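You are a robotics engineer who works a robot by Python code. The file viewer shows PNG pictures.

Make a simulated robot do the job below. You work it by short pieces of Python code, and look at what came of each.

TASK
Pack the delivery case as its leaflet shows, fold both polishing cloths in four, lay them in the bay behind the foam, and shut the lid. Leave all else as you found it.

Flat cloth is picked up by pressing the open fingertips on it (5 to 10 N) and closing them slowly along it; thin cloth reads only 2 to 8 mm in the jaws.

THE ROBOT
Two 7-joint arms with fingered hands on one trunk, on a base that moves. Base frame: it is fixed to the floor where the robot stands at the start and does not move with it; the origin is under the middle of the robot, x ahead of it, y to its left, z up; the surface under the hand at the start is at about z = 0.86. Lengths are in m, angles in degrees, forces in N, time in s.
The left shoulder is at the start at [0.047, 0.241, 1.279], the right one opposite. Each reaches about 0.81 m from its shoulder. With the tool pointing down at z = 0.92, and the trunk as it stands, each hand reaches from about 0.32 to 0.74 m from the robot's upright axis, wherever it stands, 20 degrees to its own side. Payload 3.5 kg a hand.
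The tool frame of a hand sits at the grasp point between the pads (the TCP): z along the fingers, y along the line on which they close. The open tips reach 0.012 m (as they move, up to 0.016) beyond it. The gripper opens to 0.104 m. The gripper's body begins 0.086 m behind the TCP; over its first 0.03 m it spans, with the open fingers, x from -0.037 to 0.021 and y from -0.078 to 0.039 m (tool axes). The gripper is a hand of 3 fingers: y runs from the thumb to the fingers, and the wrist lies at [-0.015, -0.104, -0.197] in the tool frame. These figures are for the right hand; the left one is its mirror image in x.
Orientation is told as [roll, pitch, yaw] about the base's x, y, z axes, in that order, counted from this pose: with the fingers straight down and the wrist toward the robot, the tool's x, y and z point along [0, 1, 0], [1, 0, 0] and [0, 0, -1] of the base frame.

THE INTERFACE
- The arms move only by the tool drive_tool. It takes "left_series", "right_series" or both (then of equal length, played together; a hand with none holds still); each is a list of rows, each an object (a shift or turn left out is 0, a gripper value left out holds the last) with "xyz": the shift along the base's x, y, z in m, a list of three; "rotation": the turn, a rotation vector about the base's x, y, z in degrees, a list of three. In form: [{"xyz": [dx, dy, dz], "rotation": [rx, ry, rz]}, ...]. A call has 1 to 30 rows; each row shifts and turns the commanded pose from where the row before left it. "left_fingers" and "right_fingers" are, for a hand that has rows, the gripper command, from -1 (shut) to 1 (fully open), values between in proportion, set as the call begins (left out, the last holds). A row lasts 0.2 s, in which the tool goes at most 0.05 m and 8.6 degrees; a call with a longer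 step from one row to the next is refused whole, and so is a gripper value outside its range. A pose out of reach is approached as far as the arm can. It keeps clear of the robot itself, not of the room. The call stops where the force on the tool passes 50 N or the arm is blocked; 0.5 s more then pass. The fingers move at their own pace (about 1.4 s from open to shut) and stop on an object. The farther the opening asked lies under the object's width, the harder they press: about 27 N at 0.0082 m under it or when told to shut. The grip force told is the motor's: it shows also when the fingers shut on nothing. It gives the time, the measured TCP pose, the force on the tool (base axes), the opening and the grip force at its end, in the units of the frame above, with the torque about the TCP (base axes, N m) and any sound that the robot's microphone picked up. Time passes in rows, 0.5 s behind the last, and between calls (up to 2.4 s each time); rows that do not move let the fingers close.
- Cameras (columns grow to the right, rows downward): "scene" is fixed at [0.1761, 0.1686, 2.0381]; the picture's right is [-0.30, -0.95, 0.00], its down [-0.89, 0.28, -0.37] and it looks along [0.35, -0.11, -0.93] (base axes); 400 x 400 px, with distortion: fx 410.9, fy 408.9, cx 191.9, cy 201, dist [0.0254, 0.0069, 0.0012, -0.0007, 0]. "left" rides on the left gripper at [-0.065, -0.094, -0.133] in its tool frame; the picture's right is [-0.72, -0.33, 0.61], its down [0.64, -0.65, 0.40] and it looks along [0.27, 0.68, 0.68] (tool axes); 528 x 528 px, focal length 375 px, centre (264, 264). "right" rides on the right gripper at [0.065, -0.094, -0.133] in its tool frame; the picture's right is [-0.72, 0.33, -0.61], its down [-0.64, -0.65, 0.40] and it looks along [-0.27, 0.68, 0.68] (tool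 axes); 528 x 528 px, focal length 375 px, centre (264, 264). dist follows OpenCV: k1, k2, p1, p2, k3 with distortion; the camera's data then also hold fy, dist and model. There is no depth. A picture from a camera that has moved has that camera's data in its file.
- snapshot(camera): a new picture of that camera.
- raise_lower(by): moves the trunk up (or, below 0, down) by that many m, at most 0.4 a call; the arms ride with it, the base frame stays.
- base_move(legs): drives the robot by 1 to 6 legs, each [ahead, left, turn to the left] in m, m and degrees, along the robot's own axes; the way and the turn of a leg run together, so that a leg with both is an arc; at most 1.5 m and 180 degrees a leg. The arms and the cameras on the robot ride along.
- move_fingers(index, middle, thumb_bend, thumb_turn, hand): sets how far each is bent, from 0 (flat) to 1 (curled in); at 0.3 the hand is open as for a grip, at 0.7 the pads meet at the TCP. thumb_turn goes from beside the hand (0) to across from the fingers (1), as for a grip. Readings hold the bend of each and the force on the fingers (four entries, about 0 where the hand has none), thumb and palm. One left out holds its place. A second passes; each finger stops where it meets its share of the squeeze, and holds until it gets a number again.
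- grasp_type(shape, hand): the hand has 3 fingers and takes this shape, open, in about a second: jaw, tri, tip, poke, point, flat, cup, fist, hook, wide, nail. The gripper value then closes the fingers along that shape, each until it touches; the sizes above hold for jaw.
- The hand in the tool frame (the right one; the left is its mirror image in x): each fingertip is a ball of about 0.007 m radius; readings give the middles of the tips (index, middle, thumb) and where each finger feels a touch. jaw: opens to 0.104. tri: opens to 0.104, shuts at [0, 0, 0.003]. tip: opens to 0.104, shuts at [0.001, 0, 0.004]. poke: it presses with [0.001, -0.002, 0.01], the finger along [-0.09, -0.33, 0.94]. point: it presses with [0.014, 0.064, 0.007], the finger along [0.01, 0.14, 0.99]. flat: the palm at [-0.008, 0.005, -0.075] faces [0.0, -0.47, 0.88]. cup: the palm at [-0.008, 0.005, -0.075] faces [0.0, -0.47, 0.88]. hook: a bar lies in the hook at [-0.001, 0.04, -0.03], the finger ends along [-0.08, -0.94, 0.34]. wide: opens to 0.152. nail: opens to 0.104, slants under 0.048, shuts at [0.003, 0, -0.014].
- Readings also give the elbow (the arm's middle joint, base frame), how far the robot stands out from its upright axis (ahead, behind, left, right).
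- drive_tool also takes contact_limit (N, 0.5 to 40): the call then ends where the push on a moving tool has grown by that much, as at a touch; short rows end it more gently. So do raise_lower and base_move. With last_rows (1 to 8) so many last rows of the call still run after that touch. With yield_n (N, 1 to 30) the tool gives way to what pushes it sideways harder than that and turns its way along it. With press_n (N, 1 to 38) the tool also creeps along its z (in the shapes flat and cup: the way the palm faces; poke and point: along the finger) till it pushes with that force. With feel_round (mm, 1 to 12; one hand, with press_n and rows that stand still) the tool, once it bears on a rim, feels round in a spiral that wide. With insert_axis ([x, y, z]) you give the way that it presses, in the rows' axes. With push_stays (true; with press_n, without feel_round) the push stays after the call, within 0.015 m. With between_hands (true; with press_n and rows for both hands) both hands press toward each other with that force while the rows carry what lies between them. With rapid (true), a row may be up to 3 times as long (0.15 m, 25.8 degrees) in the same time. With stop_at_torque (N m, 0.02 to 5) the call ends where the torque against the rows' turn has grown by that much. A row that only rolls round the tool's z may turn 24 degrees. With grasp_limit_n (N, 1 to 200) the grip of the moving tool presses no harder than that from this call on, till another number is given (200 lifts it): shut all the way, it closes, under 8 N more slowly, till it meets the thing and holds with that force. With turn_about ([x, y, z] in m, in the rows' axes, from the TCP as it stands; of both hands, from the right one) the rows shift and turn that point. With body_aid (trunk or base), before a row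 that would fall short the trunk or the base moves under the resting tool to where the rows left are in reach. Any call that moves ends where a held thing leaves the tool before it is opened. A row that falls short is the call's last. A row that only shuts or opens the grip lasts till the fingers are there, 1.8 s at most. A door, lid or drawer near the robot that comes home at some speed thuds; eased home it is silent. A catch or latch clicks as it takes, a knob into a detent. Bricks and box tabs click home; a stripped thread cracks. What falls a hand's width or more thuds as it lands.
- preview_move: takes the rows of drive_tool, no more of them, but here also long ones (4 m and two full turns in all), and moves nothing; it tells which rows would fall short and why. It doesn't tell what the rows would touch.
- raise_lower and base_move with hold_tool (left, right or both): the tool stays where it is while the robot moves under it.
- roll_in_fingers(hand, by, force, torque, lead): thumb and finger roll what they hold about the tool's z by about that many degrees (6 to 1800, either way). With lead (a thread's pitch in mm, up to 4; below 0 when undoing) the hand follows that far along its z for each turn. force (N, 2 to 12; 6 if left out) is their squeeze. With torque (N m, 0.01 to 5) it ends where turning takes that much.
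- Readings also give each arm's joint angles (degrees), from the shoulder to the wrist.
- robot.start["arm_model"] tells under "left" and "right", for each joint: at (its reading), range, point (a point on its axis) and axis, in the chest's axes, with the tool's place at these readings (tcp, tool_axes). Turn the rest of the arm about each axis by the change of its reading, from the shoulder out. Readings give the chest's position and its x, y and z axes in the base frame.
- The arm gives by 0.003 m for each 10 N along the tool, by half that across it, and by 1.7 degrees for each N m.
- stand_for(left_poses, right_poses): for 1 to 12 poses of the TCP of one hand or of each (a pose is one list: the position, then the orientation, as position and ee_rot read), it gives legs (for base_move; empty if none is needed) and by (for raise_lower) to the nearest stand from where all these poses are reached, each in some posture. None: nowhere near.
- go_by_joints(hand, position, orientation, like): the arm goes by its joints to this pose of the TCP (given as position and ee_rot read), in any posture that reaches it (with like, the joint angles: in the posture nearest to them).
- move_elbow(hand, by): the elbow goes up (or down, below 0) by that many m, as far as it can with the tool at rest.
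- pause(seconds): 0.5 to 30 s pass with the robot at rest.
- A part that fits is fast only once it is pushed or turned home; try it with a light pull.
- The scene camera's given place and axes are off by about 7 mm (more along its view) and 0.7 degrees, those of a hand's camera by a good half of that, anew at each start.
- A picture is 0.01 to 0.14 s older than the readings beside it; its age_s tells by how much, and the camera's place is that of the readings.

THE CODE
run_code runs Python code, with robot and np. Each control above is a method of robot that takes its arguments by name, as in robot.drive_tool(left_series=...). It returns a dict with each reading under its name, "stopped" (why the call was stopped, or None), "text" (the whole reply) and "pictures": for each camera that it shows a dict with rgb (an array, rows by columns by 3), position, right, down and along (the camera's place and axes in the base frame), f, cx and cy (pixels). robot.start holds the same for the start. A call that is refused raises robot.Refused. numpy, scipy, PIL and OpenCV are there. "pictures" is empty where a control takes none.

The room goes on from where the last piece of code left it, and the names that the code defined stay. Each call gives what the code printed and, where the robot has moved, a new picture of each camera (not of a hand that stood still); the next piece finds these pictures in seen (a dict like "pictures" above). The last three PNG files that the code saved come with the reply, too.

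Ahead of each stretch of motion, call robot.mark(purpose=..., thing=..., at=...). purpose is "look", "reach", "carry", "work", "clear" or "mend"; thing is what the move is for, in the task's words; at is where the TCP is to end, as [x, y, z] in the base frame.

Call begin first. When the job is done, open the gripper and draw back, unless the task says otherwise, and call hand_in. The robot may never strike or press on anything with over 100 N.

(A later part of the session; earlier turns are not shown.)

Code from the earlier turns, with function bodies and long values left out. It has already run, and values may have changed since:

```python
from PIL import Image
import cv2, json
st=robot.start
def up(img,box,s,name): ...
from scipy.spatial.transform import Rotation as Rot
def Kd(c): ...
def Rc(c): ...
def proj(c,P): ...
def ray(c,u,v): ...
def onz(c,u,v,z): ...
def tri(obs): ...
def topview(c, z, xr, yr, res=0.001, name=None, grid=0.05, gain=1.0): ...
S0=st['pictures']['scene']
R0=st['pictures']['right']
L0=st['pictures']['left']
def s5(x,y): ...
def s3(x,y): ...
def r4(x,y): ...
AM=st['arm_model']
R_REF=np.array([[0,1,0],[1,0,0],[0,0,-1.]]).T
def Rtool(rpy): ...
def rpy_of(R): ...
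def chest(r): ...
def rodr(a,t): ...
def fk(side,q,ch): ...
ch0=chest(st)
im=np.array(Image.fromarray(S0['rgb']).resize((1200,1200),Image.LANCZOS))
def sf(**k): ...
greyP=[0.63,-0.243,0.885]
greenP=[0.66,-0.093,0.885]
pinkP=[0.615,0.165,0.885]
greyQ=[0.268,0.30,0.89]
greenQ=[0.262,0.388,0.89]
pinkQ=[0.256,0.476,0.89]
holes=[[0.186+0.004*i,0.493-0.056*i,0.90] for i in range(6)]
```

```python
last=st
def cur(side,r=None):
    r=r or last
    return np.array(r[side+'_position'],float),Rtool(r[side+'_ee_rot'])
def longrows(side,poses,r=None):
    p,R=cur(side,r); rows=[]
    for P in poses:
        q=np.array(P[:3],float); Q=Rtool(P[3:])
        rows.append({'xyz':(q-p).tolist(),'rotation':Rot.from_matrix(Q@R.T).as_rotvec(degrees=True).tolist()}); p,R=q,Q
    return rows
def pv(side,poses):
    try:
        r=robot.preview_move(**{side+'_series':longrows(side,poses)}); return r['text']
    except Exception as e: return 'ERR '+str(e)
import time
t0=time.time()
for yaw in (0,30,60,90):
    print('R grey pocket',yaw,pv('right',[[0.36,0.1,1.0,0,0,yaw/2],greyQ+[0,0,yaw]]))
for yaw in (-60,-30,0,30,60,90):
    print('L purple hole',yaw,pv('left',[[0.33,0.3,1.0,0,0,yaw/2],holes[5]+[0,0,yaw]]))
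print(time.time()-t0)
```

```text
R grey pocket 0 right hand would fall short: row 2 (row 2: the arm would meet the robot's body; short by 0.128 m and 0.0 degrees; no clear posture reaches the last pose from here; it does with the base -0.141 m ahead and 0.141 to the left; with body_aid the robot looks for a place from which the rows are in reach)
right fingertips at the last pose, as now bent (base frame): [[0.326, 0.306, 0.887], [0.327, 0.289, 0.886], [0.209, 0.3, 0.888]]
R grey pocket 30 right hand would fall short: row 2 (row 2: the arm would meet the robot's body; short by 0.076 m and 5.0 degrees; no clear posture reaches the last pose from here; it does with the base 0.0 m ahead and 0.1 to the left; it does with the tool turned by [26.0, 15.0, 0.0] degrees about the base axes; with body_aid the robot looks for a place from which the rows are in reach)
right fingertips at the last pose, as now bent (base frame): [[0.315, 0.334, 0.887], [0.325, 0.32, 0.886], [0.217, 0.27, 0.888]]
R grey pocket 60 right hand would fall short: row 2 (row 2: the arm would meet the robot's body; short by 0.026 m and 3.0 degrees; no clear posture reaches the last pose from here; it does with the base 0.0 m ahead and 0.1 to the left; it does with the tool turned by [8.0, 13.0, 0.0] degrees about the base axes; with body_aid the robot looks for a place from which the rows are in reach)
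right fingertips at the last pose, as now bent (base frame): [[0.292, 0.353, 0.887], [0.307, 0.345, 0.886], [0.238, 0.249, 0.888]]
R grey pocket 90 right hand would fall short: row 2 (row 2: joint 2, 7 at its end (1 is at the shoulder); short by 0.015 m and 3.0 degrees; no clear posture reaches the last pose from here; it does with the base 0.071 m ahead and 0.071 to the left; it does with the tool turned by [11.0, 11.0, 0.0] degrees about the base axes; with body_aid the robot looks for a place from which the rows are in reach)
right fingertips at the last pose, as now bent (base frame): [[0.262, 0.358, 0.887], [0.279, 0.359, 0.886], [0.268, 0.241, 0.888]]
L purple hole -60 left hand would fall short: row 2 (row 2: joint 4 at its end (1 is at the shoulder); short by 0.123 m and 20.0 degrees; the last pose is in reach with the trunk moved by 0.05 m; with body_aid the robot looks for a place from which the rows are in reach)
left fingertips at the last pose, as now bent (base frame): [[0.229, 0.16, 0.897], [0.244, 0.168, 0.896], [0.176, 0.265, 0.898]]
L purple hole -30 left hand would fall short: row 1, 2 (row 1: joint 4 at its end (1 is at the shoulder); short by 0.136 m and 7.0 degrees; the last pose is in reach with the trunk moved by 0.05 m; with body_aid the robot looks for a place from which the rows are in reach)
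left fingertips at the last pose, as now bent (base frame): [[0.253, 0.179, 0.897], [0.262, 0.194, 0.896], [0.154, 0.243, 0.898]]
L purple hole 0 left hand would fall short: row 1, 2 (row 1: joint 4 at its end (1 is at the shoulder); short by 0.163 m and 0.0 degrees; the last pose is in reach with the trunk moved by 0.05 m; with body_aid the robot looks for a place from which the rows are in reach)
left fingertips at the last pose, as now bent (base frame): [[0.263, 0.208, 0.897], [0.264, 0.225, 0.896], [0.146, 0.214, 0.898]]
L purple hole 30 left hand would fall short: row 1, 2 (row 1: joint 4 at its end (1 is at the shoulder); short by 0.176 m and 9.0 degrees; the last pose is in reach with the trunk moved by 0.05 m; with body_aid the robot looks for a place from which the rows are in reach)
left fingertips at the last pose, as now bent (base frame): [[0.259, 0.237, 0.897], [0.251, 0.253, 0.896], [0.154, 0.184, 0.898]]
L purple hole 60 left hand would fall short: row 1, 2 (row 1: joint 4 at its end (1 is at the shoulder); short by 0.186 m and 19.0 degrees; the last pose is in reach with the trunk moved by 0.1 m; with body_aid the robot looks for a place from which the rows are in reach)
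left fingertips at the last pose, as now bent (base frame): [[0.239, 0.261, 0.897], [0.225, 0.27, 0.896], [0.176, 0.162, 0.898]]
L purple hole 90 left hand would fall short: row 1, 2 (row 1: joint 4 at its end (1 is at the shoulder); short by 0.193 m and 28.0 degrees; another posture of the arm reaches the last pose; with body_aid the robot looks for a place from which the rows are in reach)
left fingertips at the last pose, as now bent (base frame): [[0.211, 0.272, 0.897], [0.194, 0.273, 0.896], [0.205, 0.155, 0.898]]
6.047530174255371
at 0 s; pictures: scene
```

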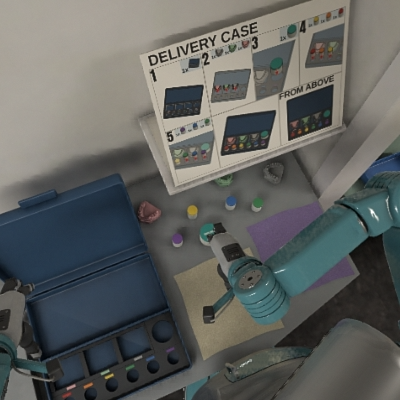

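```python
def chest_at(bx,by,th,dz=0.):
    Z=rodr([0,0,1],np.radians(th)); c,C=ch0
    return Z@(c+np.array([0,0,dz]))+np.array([bx,by,0]), Z@C
def ik(side,p,R,ch,q0,iters=60,null=0.3):
    q=np.array(q0,float); rg=np.array(AM[side]['range']); mid=rg.mean(1); half=(rg[:,1]-rg[:,0])/2
    for it in range(iters):
        t,Rt,pts,ax=fk(side,q,ch)
        e=np.r_[p-t,0.3*Rot.from_matrix(R@Rt.T).as_rotvec()]
        J=np.vstack([np.cross(ax,t-pts).T,0.3*ax.T])
        Ji=J.T@np.linalg.inv(J@J.T+1e-4*np.eye(6))
        g=-((q-mid)/half)**5*null
        dq=Ji@e+(np.eye(7)-Ji@J)@g*(1 if it<iters-8 else 0)
        n=np.abs(dq).max()
        if n>0.3: dq*=0.3/n
        q=np.clip(q+np.degrees(dq),rg[:,0],rg[:,1])
        if n<2e-4 and np.linalg.norm(e)<2e-4: break
    t,Rt,pts,ax=fk(side,q,ch)
    err=np.linalg.norm(np.r_[p-t,0.3*Rot.from_matrix(R@Rt.T).as_rotvec()])
    return q,err,np.min(np.minimum(q-rg[:,0],rg[:,1]-q)),pts
seedR=[60,30,-50,80,-60,50,-30]
tasks={'greyP0':greyP+[0,0,-5],'greenP0':greenP+[0,0,3],'greyP90':greyP+[0,0,80],'greenP90':greenP+[0,0,93],'pinkP':pinkP+[0,0,42],'redP':[0.667,0.04,0.895,0,0,15],
 'greyQ0':greyQ+[0,0,4],'greenQ0':greenQ+[0,0,4],'greyQ90':greyQ+[0,0,94],'pinkQ':pinkQ+[0,0,94],'redQ':holes[0]+[0,0,80],'purQ':holes[5]+[0,0,50],'jarQ':[0.275,0.22,0.9,0,0,50]}
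for stand in [(-0.07,0.1,30),(-0.03,0.08,30),(-0.05,0.12,20),(-0.03,0.1,40)]:
    ch=chest_at(*stand); print(stand)
    for k,P in tasks.items():
        q,err,mg,pts=ik('right',np.array(P[:3]),Rtool(P[3:]),ch,st['right_joint angles'])
        loc=(pts-ch[0])@ch[1]
        print('  %-9s err %.3f mg %4.0f'%(k,err,mg),q.round(0),'elb',pts[3].round(2),'wrist loc',loc[5].round(2),'d %.3f'%np.linalg.norm(pts[5]-pts[1]))
print(sf(right_poses=[v for k,v in tasks.items() if k not in('greyP90','greenP90')]))
```

```text
(-0.07, 0.1, 30)
  greyP0    err 0.000 mg   44 [  57.   80.  -85.   72. -120.   27. -128.] elb [ 0.29 -0.3   1.23] wrist loc [ 0.33 -0.6  -0.17] d 0.503
  greenP0   err 0.000 mg   37 [  70.   65.  -93.   71. -127.   36. -122.] elb [ 0.34 -0.24  1.21] wrist loc [ 0.42 -0.5  -0.17] d 0.506
  greyP90   err 0.632 mg    0 [  66.   61. -100.   19.  -19.   77. -172.] elb [ 0.34 -0.23  1.19] wrist loc [ 0.34 -0.7  -0.16] d 0.581
  greenP90  err 0.579 mg    0 [  70.   47.  -72.   21.  -57.   80. -172.] elb [ 0.37 -0.16  1.19] wrist loc [ 0.46 -0.59 -0.13] d 0.581
  pinkP     err 0.000 mg   20 [  80.   38. -107.   63. -107.   28. -152.] elb [ 0.39 -0.11  1.21] wrist loc [ 0.51 -0.32 -0.16] d 0.525
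  redP      err 0.000 mg   42 [  78.   49. -100.   65. -122.   36. -127.] elb [ 0.38 -0.16  1.21] wrist loc [ 0.49 -0.41 -0.15] d 0.520
  greyQ0    err 0.000 mg   20 [  88.   -3. -122.  100. -129.   89.  -38.] elb [0.33 0.1  1.23] wrist loc [ 0.28  0.04 -0.17] d 0.417
  greenQ0   err 0.000 mg    8 [  82.  -15. -115.   75. -128.   87.  -52.] elb [0.28 0.14 1.2 ] wrist loc [ 0.32  0.12 -0.17] d 0.494
  greyQ90   err 0.000 mg   29 [  82.   25. -113.  106. -135.   35. -140.] elb [ 0.38 -0.04  1.21] wrist loc [ 0.35 -0.1  -0.17] d 0.395
  pinkQ     err 0.000 mg    6 [  80.   -8. -110.   60. -103.   31. -166.] elb [0.3  0.12 1.2 ] wrist loc [ 0.42  0.06 -0.16] d 0.530
  redQ      err 0.000 mg    8 [  78.  -15. -108.   68. -130.   44. -126.] elb [0.27 0.14 1.19] wrist loc [ 0.35  0.12 -0.16] d 0.514
  purQ      err 0.000 mg    0 [  79.   21. -122.  134. -164.   85.  -71.] elb [ 0.37 -0.02  1.19] wrist loc [ 0.19 -0.09 -0.17] d 0.283
  jarQ      err 0.000 mg    2 [  70.   35. -107.  127. -162.   75.  -92.] elb [ 0.37 -0.1   1.16] wrist loc [ 0.25 -0.12 -0.16] d 0.309
(-0.03, 0.08, 30)
  greyP0    err 0.000 mg   29 [  47.   85.  -78.   86. -135.   31. -110.] elb [ 0.32 -0.34  1.24] wrist loc [ 0.3  -0.56 -0.18] d 0.463
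  greenP0   err 0.000 mg   26 [  64.   68.  -87.   84. -138.   43. -111.] elb [ 0.37 -0.28  1.21] wrist loc [ 0.4  -0.46 -0.17] d 0.468
  greyP90   err 0.630 mg    0 [  62.   55.  -73.    8.  -42.   81. -172.] elb [ 0.39 -0.22  1.18] wrist loc [ 0.34 -0.7  -0.16] d 0.583
  greenP90  err 0.597 mg    0 [  68.   42.  -61.   12.  -65.   79. -172.] elb [ 0.42 -0.15  1.18] wrist loc [ 0.46 -0.59 -0.15] d 0.583
  pinkP     err 0.000 mg   37 [  80.   40. -106.   74. -123.   32. -135.] elb [ 0.42 -0.13  1.21] wrist loc [ 0.49 -0.28 -0.16] d 0.497
  redP      err 0.000 mg   30 [  75.   52.  -97.   78. -134.   43. -115.] elb [ 0.41 -0.2   1.21] wrist loc [ 0.46 -0.37 -0.15] d 0.488
  greyQ0    err 0.000 mg   13 [  86.  -10. -121.   97. -127.   92.  -36.] elb [0.34 0.11 1.22] wrist loc [ 0.25  0.07 -0.17] d 0.429
  greenQ0   err 0.000 mg    2 [  78.  -21. -114.   70. -129.   90.  -52.] elb [0.29 0.14 1.19] wrist loc [ 0.29  0.15 -0.17] d 0.509
  greyQ90   err 0.000 mg   24 [  78.   20. -110.  107. -140.   41. -135.] elb [ 0.41 -0.03  1.19] wrist loc [ 0.32 -0.06 -0.17] d 0.391
  pinkQ     err 0.000 mg    9 [  79.  -14. -110.   58. -107.   33. -160.] elb [0.32 0.12 1.19] wrist loc [ 0.4   0.1  -0.16] d 0.535
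  redQ      err 0.000 mg    1 [  75.  -22. -107.   62. -132.   47. -126.] elb [0.28 0.14 1.18] wrist loc [ 0.32  0.16 -0.16] d 0.527
  purQ      err 0.000 mg    7 [  85.    5. -128.  131. -157.   87.  -57.] elb [0.39 0.04 1.21] wrist loc [ 0.16 -0.05 -0.17] d 0.292
  jarQ      err 0.000 mg    3 [  78.   23. -116.  127. -161.   79.  -79.] elb [ 0.41 -0.05  1.18] wrist loc [ 0.23 -0.08 -0.17] d 0.310
(-0.05, 0.12, 20)
  greyP0    err 0.000 mg   38 [  69.   68.  -94.   68. -118.   30. -134.] elb [ 0.29 -0.3   1.22] wrist loc [ 0.4  -0.54 -0.17] d 0.514
  greenP0   err 0.000 mg   40 [  76.   52.  -99.   66. -124.   35. -126.] elb [ 0.34 -0.23  1.21] wrist loc [ 0.48 -0.43 -0.16] d 0.519
  greyP90   err 0.581 mg    0 [  68.   53.  -71.   24.  -55.   80. -172.] elb [ 0.33 -0.24  1.2 ] wrist loc [ 0.43 -0.62 -0.13] d 0.579
  greenP90  err 0.621 mg    0 [  76.   28.  -72.    2.  -62.   85. -172.] elb [ 0.37 -0.11  1.2 ] wrist loc [ 0.52 -0.51 -0.12] d 0.581
  pinkP     err 0.000 mg   11 [  80.   26. -105.   56. -101.   29. -161.] elb [ 0.37 -0.1   1.2 ] wrist loc [ 0.54 -0.24 -0.16] d 0.539
  redP      err 0.000 mg   39 [  80.   36. -104.   58. -118.   35. -133.] elb [ 0.36 -0.15  1.21] wrist loc [ 0.53 -0.33 -0.15] d 0.535
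  greyQ0    err 0.000 mg   12 [  85.  -11. -120.   98. -132.   90.  -43.] elb [0.32 0.08 1.22] wrist loc [ 0.24  0.08 -0.18] d 0.424
  greenQ0   err 0.000 mg    0 [  78.  -23. -114.   73. -133.   88.  -57.] elb [0.27 0.13 1.19] wrist loc [ 0.27  0.16 -0.17] d 0.501
  greyQ90   err 0.000 mg   29 [  85.   14. -118.  103. -132.   31. -141.] elb [ 0.37 -0.04  1.22] wrist loc [ 0.33 -0.04 -0.17] d 0.406
  pinkQ     err 0.011 mg    0 [  77.  -18. -109.   56. -100.   33. -172.] elb [0.28 0.11 1.19] wrist loc [ 0.38  0.13 -0.16] d 0.540
  redQ      err 0.006 mg    0 [  74.  -23. -107.   64. -130.   45. -133.] elb [0.26 0.13 1.18] wrist loc [ 0.3   0.17 -0.16] d 0.522
  purQ      err 0.000 mg    0 [  78.   14. -122.  132. -164.   83.  -76.] elb [ 0.36 -0.04  1.18] wrist loc [ 0.18 -0.07 -0.17] d 0.290
  jarQ      err 0.000 mg    3 [  72.   26. -109.  125. -161.   73.  -96.] elb [ 0.36 -0.11  1.16] wrist loc [ 0.24 -0.08 -0.17] d 0.319
(-0.03, 0.1, 40)
  greyP0    err 0.000 mg   20 [  56.   99. -101.   88. -144.   18.  -93.] elb [ 0.34 -0.3   1.29] wrist loc [ 0.19 -0.62 -0.18] d 0.457
  greenP0   err 0.000 mg   23 [  46.   86.  -77.   92. -141.   35. -102.] elb [ 0.38 -0.26  1.25] wrist loc [ 0.3  -0.54 -0.18] d 0.446
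  greyP90   err 0.667 mg    0 [  74.   65. -147.   21.   13.   95. -172.] elb [ 0.43 -0.18  1.21] wrist loc [ 0.28 -0.73 -0.16] d 0.581
  greenP90  err 0.609 mg    0 [  58.   63.  -76.   26.  -39.   73. -172.] elb [ 0.43 -0.16  1.19] wrist loc [ 0.35 -0.69 -0.16] d 0.578
  pinkP     err 0.000 mg   31 [  71.   61.  -95.   89. -133.   35. -130.] elb [ 0.44 -0.14  1.21] wrist loc [ 0.42 -0.38 -0.17] d 0.455
  redP      err 0.000 mg   26 [  62.   72.  -85.   90. -138.   43. -112.] elb [ 0.42 -0.2   1.22] wrist loc [ 0.38 -0.46 -0.16] d 0.453
  greyQ0    err 0.000 mg   22 [  90.   -1. -125.  109. -124.   93.  -23.] elb [0.37 0.16 1.24] wrist loc [ 0.25  0.01 -0.17] d 0.383
  greenQ0   err 0.000 mg   13 [  85.  -10. -119.   87. -123.   91.  -37.] elb [0.33 0.19 1.22] wrist loc [ 0.3   0.08 -0.17] d 0.461
  greyQ90   err 0.000 mg   15 [  67.   37. -101.  120. -149.   50. -134.] elb [ 0.44 -0.03  1.16] wrist loc [ 0.29 -0.13 -0.17] d 0.341
  pinkQ     err 0.000 mg   26 [  83.    3. -113.   80. -126.   35. -135.] elb [0.38 0.14 1.21] wrist loc [ 0.4   0.01 -0.16] d 0.483
  redQ      err 0.000 mg   16 [  79.   -7. -109.   81. -139.   53. -109.] elb [0.34 0.18 1.19] wrist loc [ 0.33  0.08 -0.16] d 0.478
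  purQ      err 0.000 mg    4 [  87.    7. -137.  140. -159.   95.  -42.] elb [0.4  0.12 1.22] wrist loc [ 0.14 -0.1  -0.17] d 0.254
  jarQ      err 0.020 mg    0 [  77.   34. -122.  137. -164.   86.  -71.] elb [ 0.45 -0.01  1.19] wrist loc [ 0.2  -0.14 -0.17] d 0.265
legs: [[0.0, -0.075, 0.0], [0.0, 0.0, 90.0]]
by: 0.0
at 0 s; pictures: scene
```

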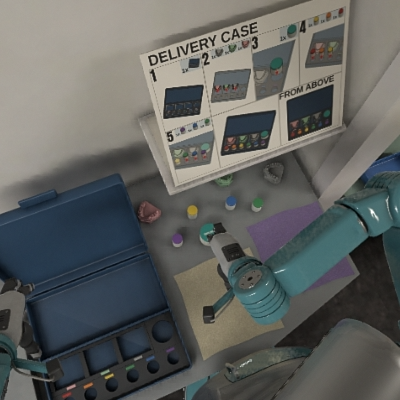

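```python
def toframe(P,stand):
    bx,by,th=stand; Z=rodr([0,0,1],np.radians(-th))
    p=Z@(np.array(P[:3])-np.array([bx,by,0])); R=Z@Rtool(P[3:])
    return list(p)+list(rpy_of(R))
def pvs(side,poses,stand):
    t=pv(side,[toframe(P,stand) for P in poses]); return t.split('\n')[0][:330]
def upP(P,dz): P=list(P); P[2]+=dz; return P
mid=[0.42,0.1,1.0,0,0,30]
seqs={'pink':[mid,pinkP+[0,0,42],mid,upP(pinkQ+[0,0,94],0.08),pinkQ+[0,0,94]],
'green':[mid,greenP+[0,0,3],mid,upP(greenQ+[0,0,4],0.08),greenQ+[0,0,4]],
'grey':[mid,greyP+[0,0,-5],mid,upP(greyQ+[0,0,4],0.08),greyQ+[0,0,4]],
'jar':[mid,[0.486,0.01,0.89,0,0,30],mid,[0.275,0.22,0.98,0,0,45],[0.275,0.22,0.9,0,0,45]],
'red':[mid,[0.667,0.04,0.895,0,0,15],mid,upP(holes[0]+[0,0,70],0.08),holes[0]+[0,0,70]],
'pur':[mid,[0.5,0.1,0.895,0,0,30],mid,upP(holes[5]+[0,0,50],0.07),holes[5]+[0,0,50]]}
for stand in [(-0.07,0.1,30),(-0.09,0.08,38),(-0.1,0.12,32)]:
    print(stand)
    for k,s in seqs.items(): print('  ',k,pvs('right',s,stand))
```

```text
(-0.07, 0.1, 30)
   pink every row is in reach
   green every row is in reach
   grey every row is in reach
   jar every row is in reach
   red every row is in reach
   pur right hand would fall short: row 4, 5 (row 4: the arm would meet the robot's body; short by 0.038 m and 3.0 degrees; the last pose is in reach with the trunk moved by 0.05 m; with body_aid the robot looks for a place from which the rows are in reach)
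(-0.09, 0.08, 38)
   pink every row is in reach
   green every row is in reach
   grey every row is in reach
   jar every row is in reach
   red every row is in reach
   pur right hand would fall short: row 4 (row 4: joint 4 at its end (1 is at the shoulder); short by 0.098 m and 8.0 degrees; another posture of the arm reaches the last pose; with body_aid the robot looks for a place from which the rows are in reach)
(-0.1, 0.12, 32)
   pink every row is in reach
   green every row is in reach
   grey every row is in reach
   jar every row is in reach
   red every row is in reach
   pur right hand would fall short: row 4 (row 4: joint 4 at its end (1 is at the shoulder); short by 0.086 m and 7.0 degrees; another posture of the arm reaches the last pose; with body_aid the robot looks for a place from which the rows are in reach)
at 0 s; pictures: scene
```

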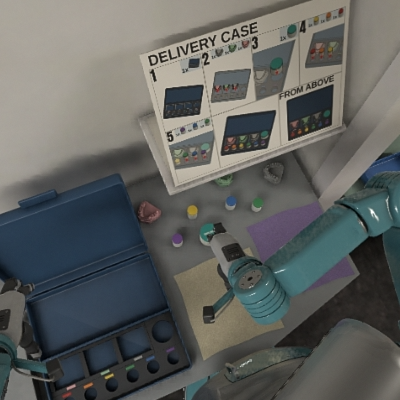

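```python
LOG=[]
def keep(r,tag=''):
    global last
    last=r
    LOG.append((tag,r)); return r
def brief(r,side='right'):
    print('t',r['t'],'stop',r['stopped'],'pos',r[side+'_position'],'rot',r[side+'_ee_rot'],'F',r[side+'_ft_force'],'T',r[side+'_torque'],'w',r[side+'_grip_width'],'gf',r[side+'_grip_force'],'q',r[side+'_joint angles'],'elb',r[side+'_elbow'])
robot.mark(purpose='reach',thing='pink model',at=[0.615,0.165,0.885])
r=keep(robot.base_move(legs=[[-0.04,0,0],[-0.015,0.098,31]]),'base1')
print(r['text'])
```

```text
t: 2.5
left_position: [-0.0108, 0.614, 1.2759]
left_ee_rot: [-0.1, 0.0, 31.1]
left_ft_force: [0.7, 0.2, -0.5]
left_torque: [-0.01, -0.01, 0.01]
left_grip_width: 0.1038
left_grip_force: 0.0
left_shape: jaw
left_bend: [0.3, 0.3, 0.3, 0.97]
left_finger forces: [0.0, 0.0, 0.1, 0.0, 0.0, 0.0]
left_fingertips: [[-0.006, 0.0569, 0.0029], [0.0113, 0.0588, 0.004], [-0.0001, -0.0591, 0.0023]]
left_joint angles: [64.8, 103.6, -21.7, 123.8, 101.7, -85.0, 28.0]
left_elbow: [-0.3506, 0.5519, 1.3344]
right_position: [0.1911, 0.3062, 1.2018]
right_ee_rot: [-0.1, 0.0, 30.9]
right_ft_force: [0.3, -0.2, 0.4]
right_torque: [0.01, 0.02, -0.03]
right_grip_width: 0.1034
right_grip_force: 0.0
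right_shape: jaw
right_bend: [0.3, 0.3, 0.3, 0.97]
right_finger forces: [0.0, 0.0, 0.1, 0.1, 0.1, 0.0]
right_fingertips: [[0.0063, 0.0582, 0.0024], [-0.0111, 0.0594, 0.0042], [-0.0003, -0.059, 0.002]]
right_joint angles: [121.2, 4.4, -86.0, 116.4, -97.7, 97.3, -68.8]
right_elbow: [0.3106, 0.0493, 1.4185]
trunk travel left (down, up): [-0.375, 0.379]
robot x, y, heading: [-0.0802, 0.0881, 30.8]
stands out: [0.42, 0.24, 0.606, 0.303]
chest position: [-0.0558, 0.1031, 1.2805]
chest axes: [[0.855, 0.5131, -0.0757], [-0.5146, 0.8575, 0.0008], [0.0653, 0.0383, 0.9971]]
at 2 s; pictures: scene, right, left
```

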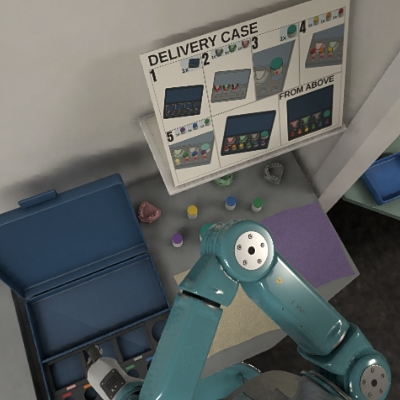

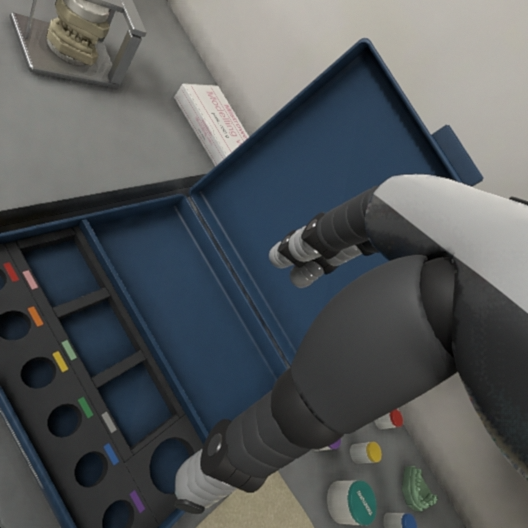

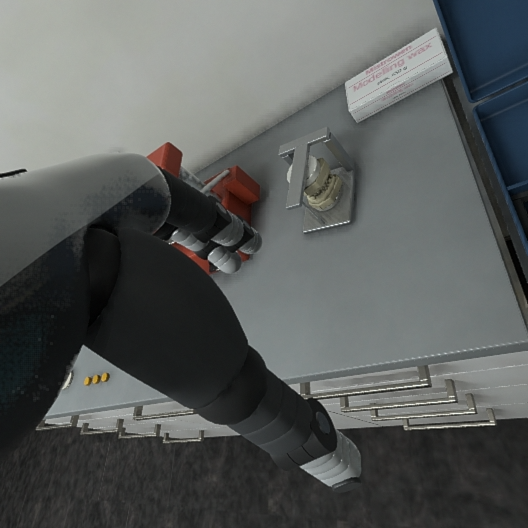

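```python
R1=seen['right']; S1=seen['scene']; L1=seen['left']
def upg(img,box,s,name,gain=1.0,step=20,gamma=1.0):
    x0,y0,x1,y1=box
    a=img[y0:y1,x0:x1].astype(float)
    a=np.clip(255*(a*gain/255)**gamma,0,255).astype(np.uint8)
    im=np.array(Image.fromarray(a).resize(((x1-x0)*s,(y1-y0)*s),Image.BICUBIC))
    for x in range((x0//step+1)*step,x1,step):
        X=int((x-x0+0.5)*s); cv2.line(im,(X,0),(X,8),(255,255,0),1); cv2.putText(im,str(x),(X-12,20),0,0.4,(255,255,0),1)
    for y in range((y0//step+1)*step,y1,step):
        Y=int((y-y0+0.5)*s); cv2.line(im,(0,Y),(8,Y),(255,255,0),1); cv2.putText(im,str(y),(10,Y+4),0,0.4,(255,255,0),1)
    Image.fromarray(im).save(name)
    return lambda X,Y:(x0+(X+.5)/s-.5,y0+(Y+.5)/s-.5)
fa=upg(R1['rgb'],(0,180,260,528),4,'a.png',1.6,gamma=0.8)
fb=upg(R1['rgb'],(290,390,470,528),6,'b.png',1.3)
fc=upg(S1['rgb'],(125,140,365,300),5,'c.png',1.4)
```

```text
at 2 s; pictures: a.png, b.png, c.png
```

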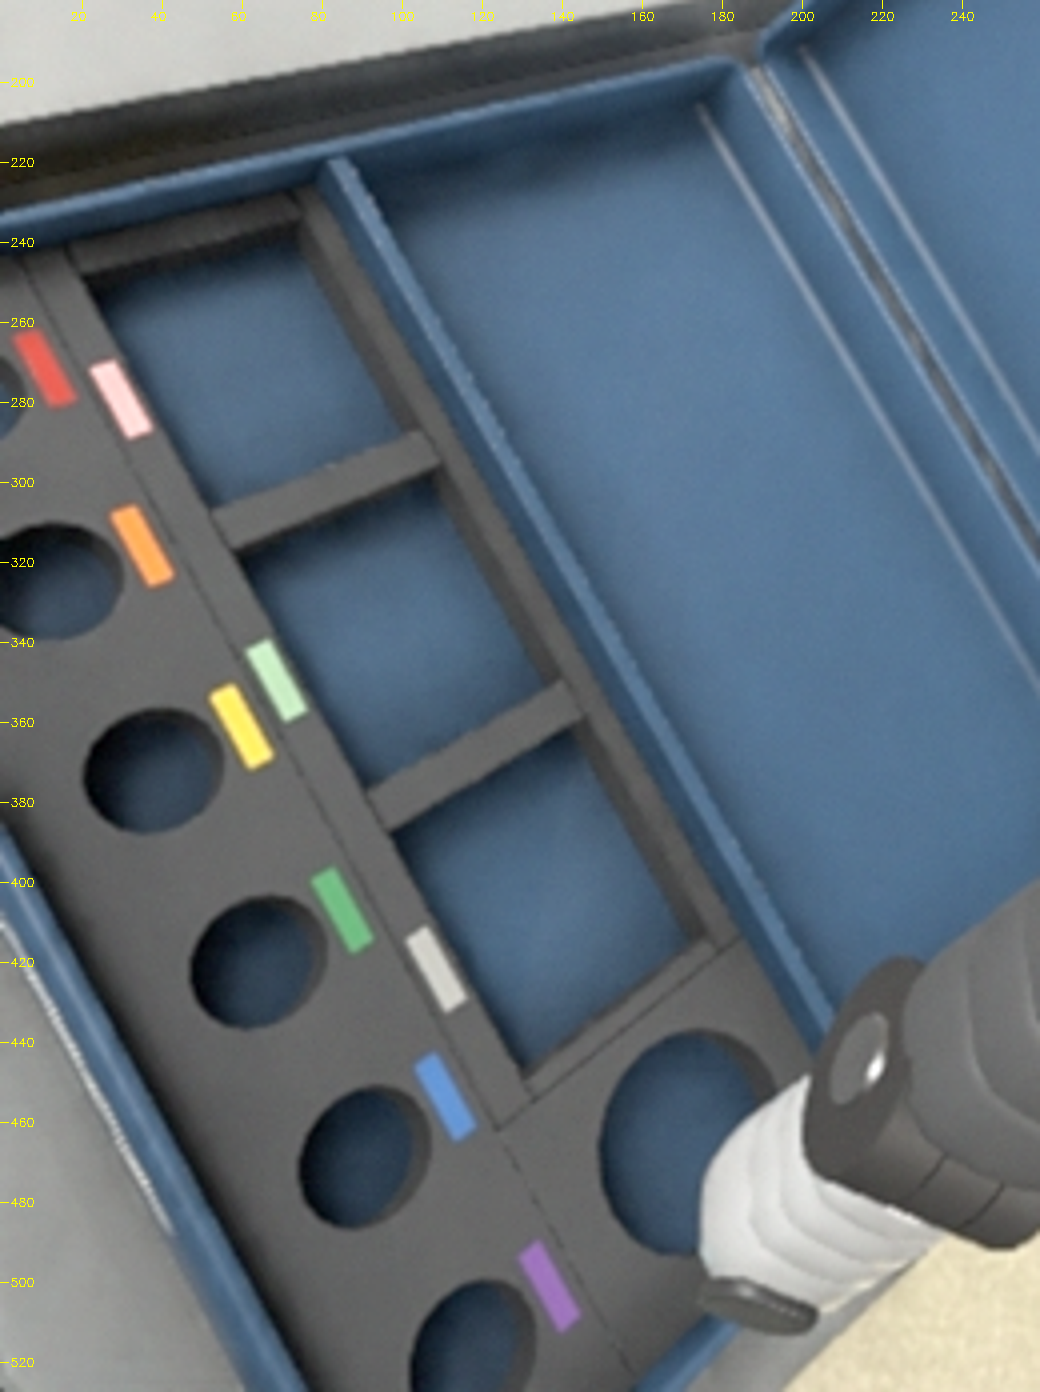

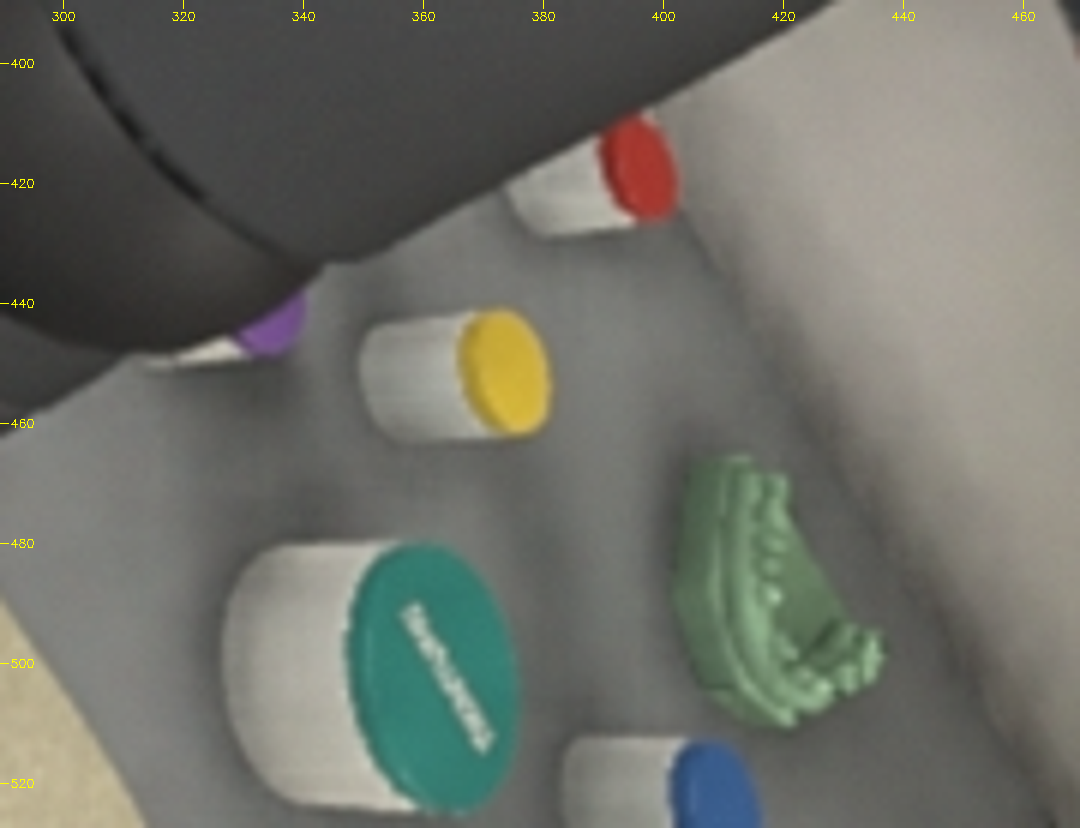

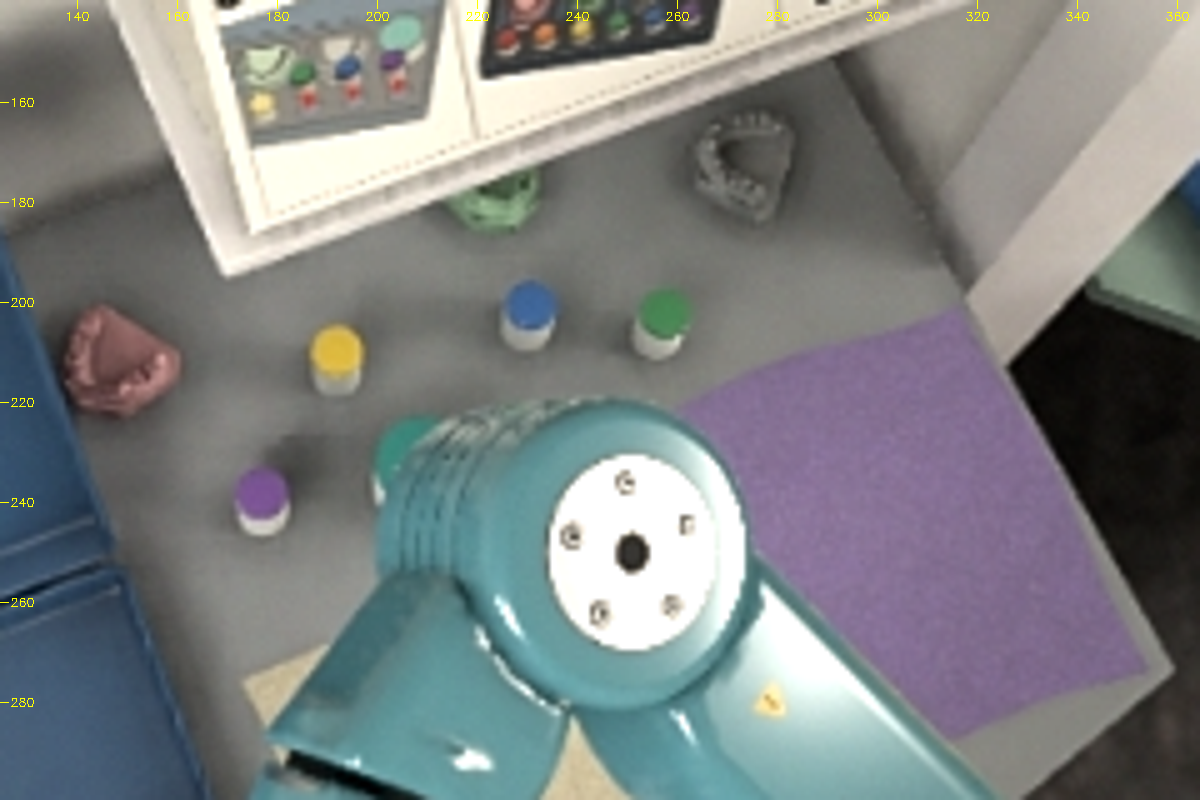

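```python
from scipy import ndimage as ndi
from scipy.optimize import least_squares
def blob(c,u,v,rad=14,tol=None):
    img=c['rgb'].astype(float); u0,v0=int(round(u)),int(round(v))
    H,W=img.shape[:2]
    x0,x1,y0,y1=max(0,u0-rad),min(W,u0+rad+1),max(0,v0-rad),min(H,v0+rad+1)
    p=img[y0:y1,x0:x1]
    ref=np.median(img[v0-1:v0+2,u0-1:u0+2].reshape(-1,3),0)
    ch=lambda a:(a/(a.sum(-1,keepdims=True)+10))
    cr=ch(ref); g=np.ones(3)*cr.mean(); d=cr-g
    if np.linalg.norm(d)>0.05:
        pc=ch(p); pc=pc-pc.mean(-1,keepdims=True)
        # linear colour contrast (keeps edge unbiased)
        lin=(p-p.mean(-1,keepdims=True))@d/((ref-ref.mean())@d)
        s=lin
    else:
        bg=np.median(p.sum(-1)); s=(p.sum(-1)-bg)/(ref.sum()-bg)
    s=cv2.resize(s,None,fx=4,fy=4,interpolation=cv2.INTER_LINEAR)
    lab,n=ndi.label(s>(tol or 0.5)); k=lab[(v0-y0)*4+2,(u0-x0)*4+2]
    m=ndi.binary_fill_holes(lab==k); ys,xs=np.nonzero(m)
    return x0+(xs.mean()+.5)/4-.5,y0+(ys.mean()+.5)/4-.5,m.sum()/16
OBS=[]  # (name, camkey, cam, u, v)
def add(name,key,c,u,v,rad=None):
    if rad:
        u,v,a=blob(c,u,v,rad)
    OBS.append((name,key,c,u,v)); return round(u,1),round(v,1)
for n,(u,v) in dict(cpur=(177,238),cyel=(192,209),cblu=(230.5,200.5),cgrn=(257.5,202)).items(): print(n,add(n,'S',S1,u,v,9))
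for n,(u,v) in dict(cpur=(121,280),cyel=(189,275),cblu=(248,328),cred=(215,232)).items(): print(n,add(n,'R',R0,u,v,18))
add('cjar','R',R0,178,330,32)
for n,(u,v) in dict(cyel=(374,451),cred=(396,417)).items(): print(n,add(n,'R',R1,u,v,16))
print(add('cjar','R',R1,356,505,36))
for n,(u,v) in dict(lred=(11,271),lpnk=(30,279),lorg=(35,316),lgre=(68,349),lyel=(60,361),lgrn=(85,407),lgry=(108,421),lblu=(111,453),lpur=(137,501)).items(): print(n,add(n,'R',R1,u,v,16))
for n,(X,Y) in dict(lred=(201,706),lpnk=(214,683),lorg=(265,677),lgre=(315,637),lyel=(327,650),lgrn=(390,621),lgry=(413,595),lblu=(451,595),lpur=(511,569)).items(): print(n,add(n,'S',S0,*s3(X,Y),7))
names=sorted(set(o[0] for o in OBS))
for n in names:
    o=[(c,u,v) for a,k,c,u,v in OBS if a==n]
    if len(o)>1: P,res=tri(o); print(n,P.round(4),res)
print(tri([(R0,*[o[3:] for o in OBS if o[0]=='cyel' and o[2] is R0][0]),(R1,*[o[3:] for o in OBS if o[0]=='cyel' and o[2] is R1][0])]))
```

```text
cpur (np.float64(176.8), np.float64(238.2))
cyel (np.float64(192.0), np.float64(209.9))
cblu (np.float64(230.8), np.float64(200.7))
cgrn (np.float64(257.6), np.float64(202.2))
cpur (np.float64(120.5), np.float64(279.5))
cyel (np.float64(188.1), np.float64(275.6))
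cblu (np.float64(248.3), np.float64(328.3))
cred (np.float64(215.0), np.float64(232.4))
cyel (np.float64(373.8), np.float64(451.6))
cred (np.float64(396.3), np.float64(417.8))
(np.float64(361.9), np.float64(502.5))
lred (np.float64(10.7), np.float64(271.6))
lpnk (np.float64(29.8), np.float64(279.3))
lorg (np.float64(35.1), np.float64(315.9))
lgre (np.float64(68.7), np.float64(349.6))
lyel (np.float64(59.9), np.float64(361.1))
lgrn (np.float64(85.1), np.float64(407.0))
lgry (np.float64(108.6), np.float64(421.8))
lblu (np.float64(110.8), np.float64(453.7))
lpur (np.float64(136.9), np.float64(501.1))
lred (np.float64(66.3), np.float64(394.5))
lpnk (np.float64(69.5), np.float64(389.4))
lorg (np.float64(87.7), np.float64(385.1))
lgre (np.float64(104.6), np.float64(372.0))
lyel (np.float64(108.7), np.float64(375.9))
lgrn (np.float64(129.6), np.float64(366.9))
lgry (np.float64(137.6), np.float64(357.6))
lblu (np.float64(149.9), np.float64(358.0))
lpur (np.float64(169.9), np.float64(349.3))
cblu [ 0.573  -0.0832  0.8886] [0.0047 0.0047]
cjar [0.4822 0.01   0.9143] [0.0016 0.0016]
cpur [0.5202 0.1059 0.8594] [0.0021 0.0021]
cred [0.6538 0.0432 0.9125] [0.0006 0.0006]
cyel [0.5726 0.0369 0.8993] [0.0076 0.0039 0.0059]
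lblu [0.2165 0.2628 0.8864] [0.008 0.008]
lgre [0.2246 0.3878 0.8545] [0.0068 0.0068]
lgrn [0.2136 0.3193 0.8737] [0.0076 0.0076]
lgry [0.2281 0.2932 0.8798] [0.008 0.008]
lorg [0.2093 0.4421 0.8356] [0.0054 0.0054]
lpnk [0.2148 0.4855 0.8478] [0.0065 0.0065]
lpur [0.2201 0.2078 0.8932] [0.0078 0.0078]
lred [0.2055 0.5055 0.8246] [0.0032 0.0032]
lyel [0.2116 0.3791 0.8554] [0.0071 0.0071]
(array([0.55803994, 0.0392558 , 0.91187304]), array([0.0006, 0.0006]))
at 2 s; pictures: none, as the robot has not moved
```

```python
from scipy.interpolate import PchipInterpolator, CubicSpline
CMD={}
def pose_of(side):
    return CMD[side] if side in CMD else cur(side)
def aspose(P):
    if isinstance(P,tuple): return np.array(P[0],float),P[1]
    return np.array(P[:3],float),Rtool(P[3:6])
def plan(side,wps,v=0.042,w=7.5,n=None,start=None):
    p0,R0_=start or pose_of(side)
    ps=[p0]; rv=[np.zeros(3)]
    for P in wps:
        p,R=aspose(P); ps.append(p); rv.append(Rot.from_matrix(R@R0_.T).as_rotvec(degrees=True))
    ps=np.array(ps); rv=np.array(rv)
    seg=np.maximum(np.linalg.norm(np.diff(ps,axis=0),axis=1)/v,np.linalg.norm(np.diff(rv,axis=0),axis=1)/w)+1e-6
    s=np.r_[0,np.cumsum(seg)]
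    f=PchipInterpolator(s,np.hstack([ps,rv]))
    ss=np.linspace(0,s[-1],400); X=f(ss)
    Rs=Rot.from_rotvec(X[:,3:],degrees=True)
    d=np.maximum(np.linalg.norm(np.diff(X[:,:3],axis=0),axis=1)/v,np.degrees((Rs[1:]*Rs[:-1].inv()).magnitude())/w)+1e-9
    L=np.r_[0,np.cumsum(d)]
    N=n or max(1,int(np.ceil(L[-1]+(1.0 if L[-1]>1 else 0.5))))
    wt=np.ones(N)
    if N>=3: wt[0]=0.55; wt[-1]=0.45
    Lk=np.cumsum(wt)/wt.sum()*L[-1]
    Xk=f(np.interp(Lk,L,ss))
    return [(x[:3],Rot.from_rotvec(x[3:],degrees=True).as_matrix()@R0_) for x in Xk]
def rows_of(side,path,start=None):
    p,R=start or pose_of(side); rows=[]
    for q,Q in path:
        rows.append({'xyz':[float(a) for a in q-p],'rotation':[float(a) for a in Rot.from_matrix(Q@R.T).as_rotvec(degrees=True)]}); p,R=q,Q
    return rows
def after(r,side,path,free=False):
    p,R=cur(side,r)
    if r['stopped'] or free or np.linalg.norm(p-path[-1][0])>0.006: CMD.pop(side,None)
    else: CMD[side]=path[-1]
PICS=[]
def go(side,wps,fingers=None,v=0.042,w=7.5,n=None,hold=0,tag='',quiet=False,**kw):
    path=plan(side,wps,v,w,n); path+= [path[-1]]*hold
    a={side+'_series':rows_of(side,path)}
    if fingers is not None: a[side+'_fingers']=float(fingers)
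    r=keep(robot.drive_tool(**a,**kw),tag)
    after(r,side,path,free=any(k in kw for k in('press_n','yield_n','feel_round')))
    if not quiet: brief(r,side)
    extra=[l for l in r['text'].split('\n') if not any(l.startswith(x) for x in('t:','left_','right_','trunk','robot x','stands','chest'))]
    if extra and not quiet: print(extra)
    return r
def check(side,wps,**k):
    path=plan(side,wps,**k)
    t=robot.preview_move(**{side+'_series':rows_of(side,path)})['text'].split('\n')[0]
    return len(path),t
def fing(wd): return float(np.clip(2*wd/0.104-1,-1,1))
def pitched(yaw,back,roll=0):
    # hand turned by yaw, wrist laid back by 'back' degrees
    return rodr([0,0,1],np.radians(yaw))@rodr([0,1,0],np.radians(-back))@rodr([1,0,0],np.radians(roll))@R_REF
print((pitched(0,20)@np.array([-0.015,-0.104,-0.197])).round(3))
W=[[0.33,0.17,1.08,0,0,36],(np.array([0.52,0.075,0.975]),pitched(42,8))]
print(check('right',W))
```

```text
[-0.165 -0.015  0.15 ]
(13, 'every row is in reach')
at 2 s; pictures: scene
```

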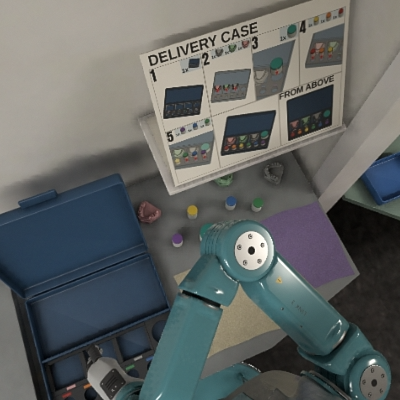

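```python
robot.mark(purpose='reach',thing='pink model',at=[0.615,0.165,0.885])
r=go('right',W,tag='pre pink')
def shelf_clear(side,q,ch):
    p,R,pts,ax=fk(side,q,ch)
    def dist(P):
        Z=rodr([0,0,1],np.radians(-4)); l=Z@(P-np.array([0.522,0.112,1.18]))
        d=np.array([max(-l[0],0),max(l[1],0,-0.46-l[1]),max(-l[2],0,l[2]-0.03)]); return np.linalg.norm(d)
    out={}
    out['wrist']=min(dist(pts[5]+t*ax[5]) for t in(-0.03,0,0.03))-0.048
    out['fore']=min(dist(pts[5]-t*ax[4]*np.sign((pts[5]-pts[4])@ax[4])) for t in np.linspace(0,0.28,15))-0.045
    out['elbow']=dist(pts[3])-0.075
    out['hand']=min(dist(pts[5]+t*(p+R@np.array([0,0.03,-0.06])-pts[5])) for t in np.linspace(0,1,8))-0.042
    return {k:round(float(v),3) for k,v in out.items()}
print(shelf_clear('right',r['right_joint angles'],chest(r)))
```

```text
t 5.5 stop None pos [0.518, 0.0756, 0.9739] rot [0.0, -8.0, 42.0] F [0.3, -0.5, -0.6] T [0.01, 0.0, 0.0] w 0.1039 gf 0.0 q [94.8, 69.7, -115.3, 111.4, -141.9, 34.3, -118.6] elb [0.3335, -0.2629, 1.2691]
["right joints allow a turn about the tool's z of: [330.0, -10.0]"]
{'wrist': 0.029, 'fore': 0.058, 'elbow': 0.144, 'hand': 0.048}
at 5 s; pictures: scene, right
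```

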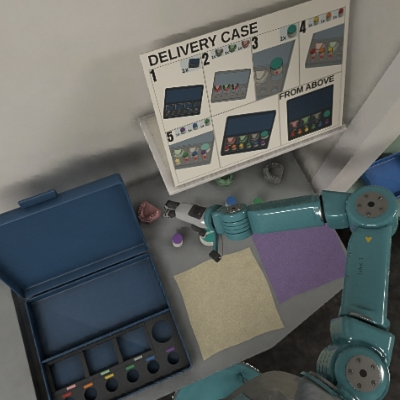

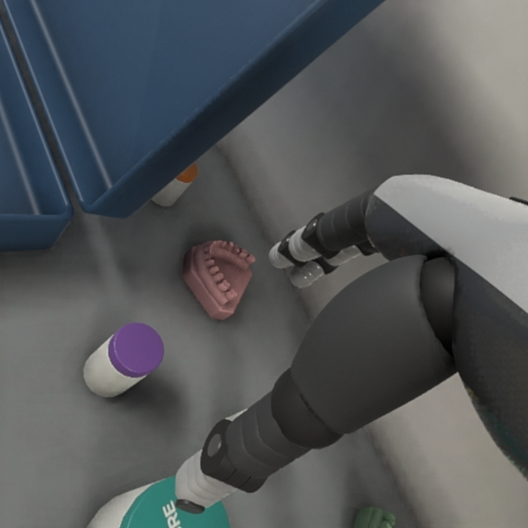

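```python
R2=seen['right']; S2=seen['scene']
print({k:v for k,v in R2.items() if k!='rgb'})
fa=upg(R2['rgb'],(140,150,280,330),7,'a.png',1.7,step=10)
fb=upg(R0['rgb'],(90,175,160,245),12,'b.png',1.7,step=10)
print(add('cpur','R',R2,136,348,40))
o=[(c,u,v) for a,k,c,u,v in OBS if a=='cpur' and k=='R']; print(tri(o))
print('orange',onz(R2,187,171,0.91),onz(R2,164,198,0.865))
topview(R2,0.865,(0.45,0.75),(0.02,0.36),0.0003,'c.png',gain=1.6,grid=0.02)
```

```text
{'position': array([0.3916, 0.0493, 1.0929]), 'right': array([ 0.6591, -0.3751,  0.6518]), 'down': array([-0.0071, -0.8699, -0.4933]), 'along': array([ 0.752 ,  0.3205, -0.576 ]), 'f': 374.7, 'cx': 264.0, 'cy': 264.0, 'age_s': 0.021}
(np.float64(135.7), np.float64(349.2))
(array([0.50470715, 0.10443934, 0.89181567]), array([0.0023, 0.0023]))
orange [0.58409212 0.24028892 0.91      ] [0.59003997 0.24653075 0.865     ]
at 5 s; pictures: a.png, b.png, c.png
```

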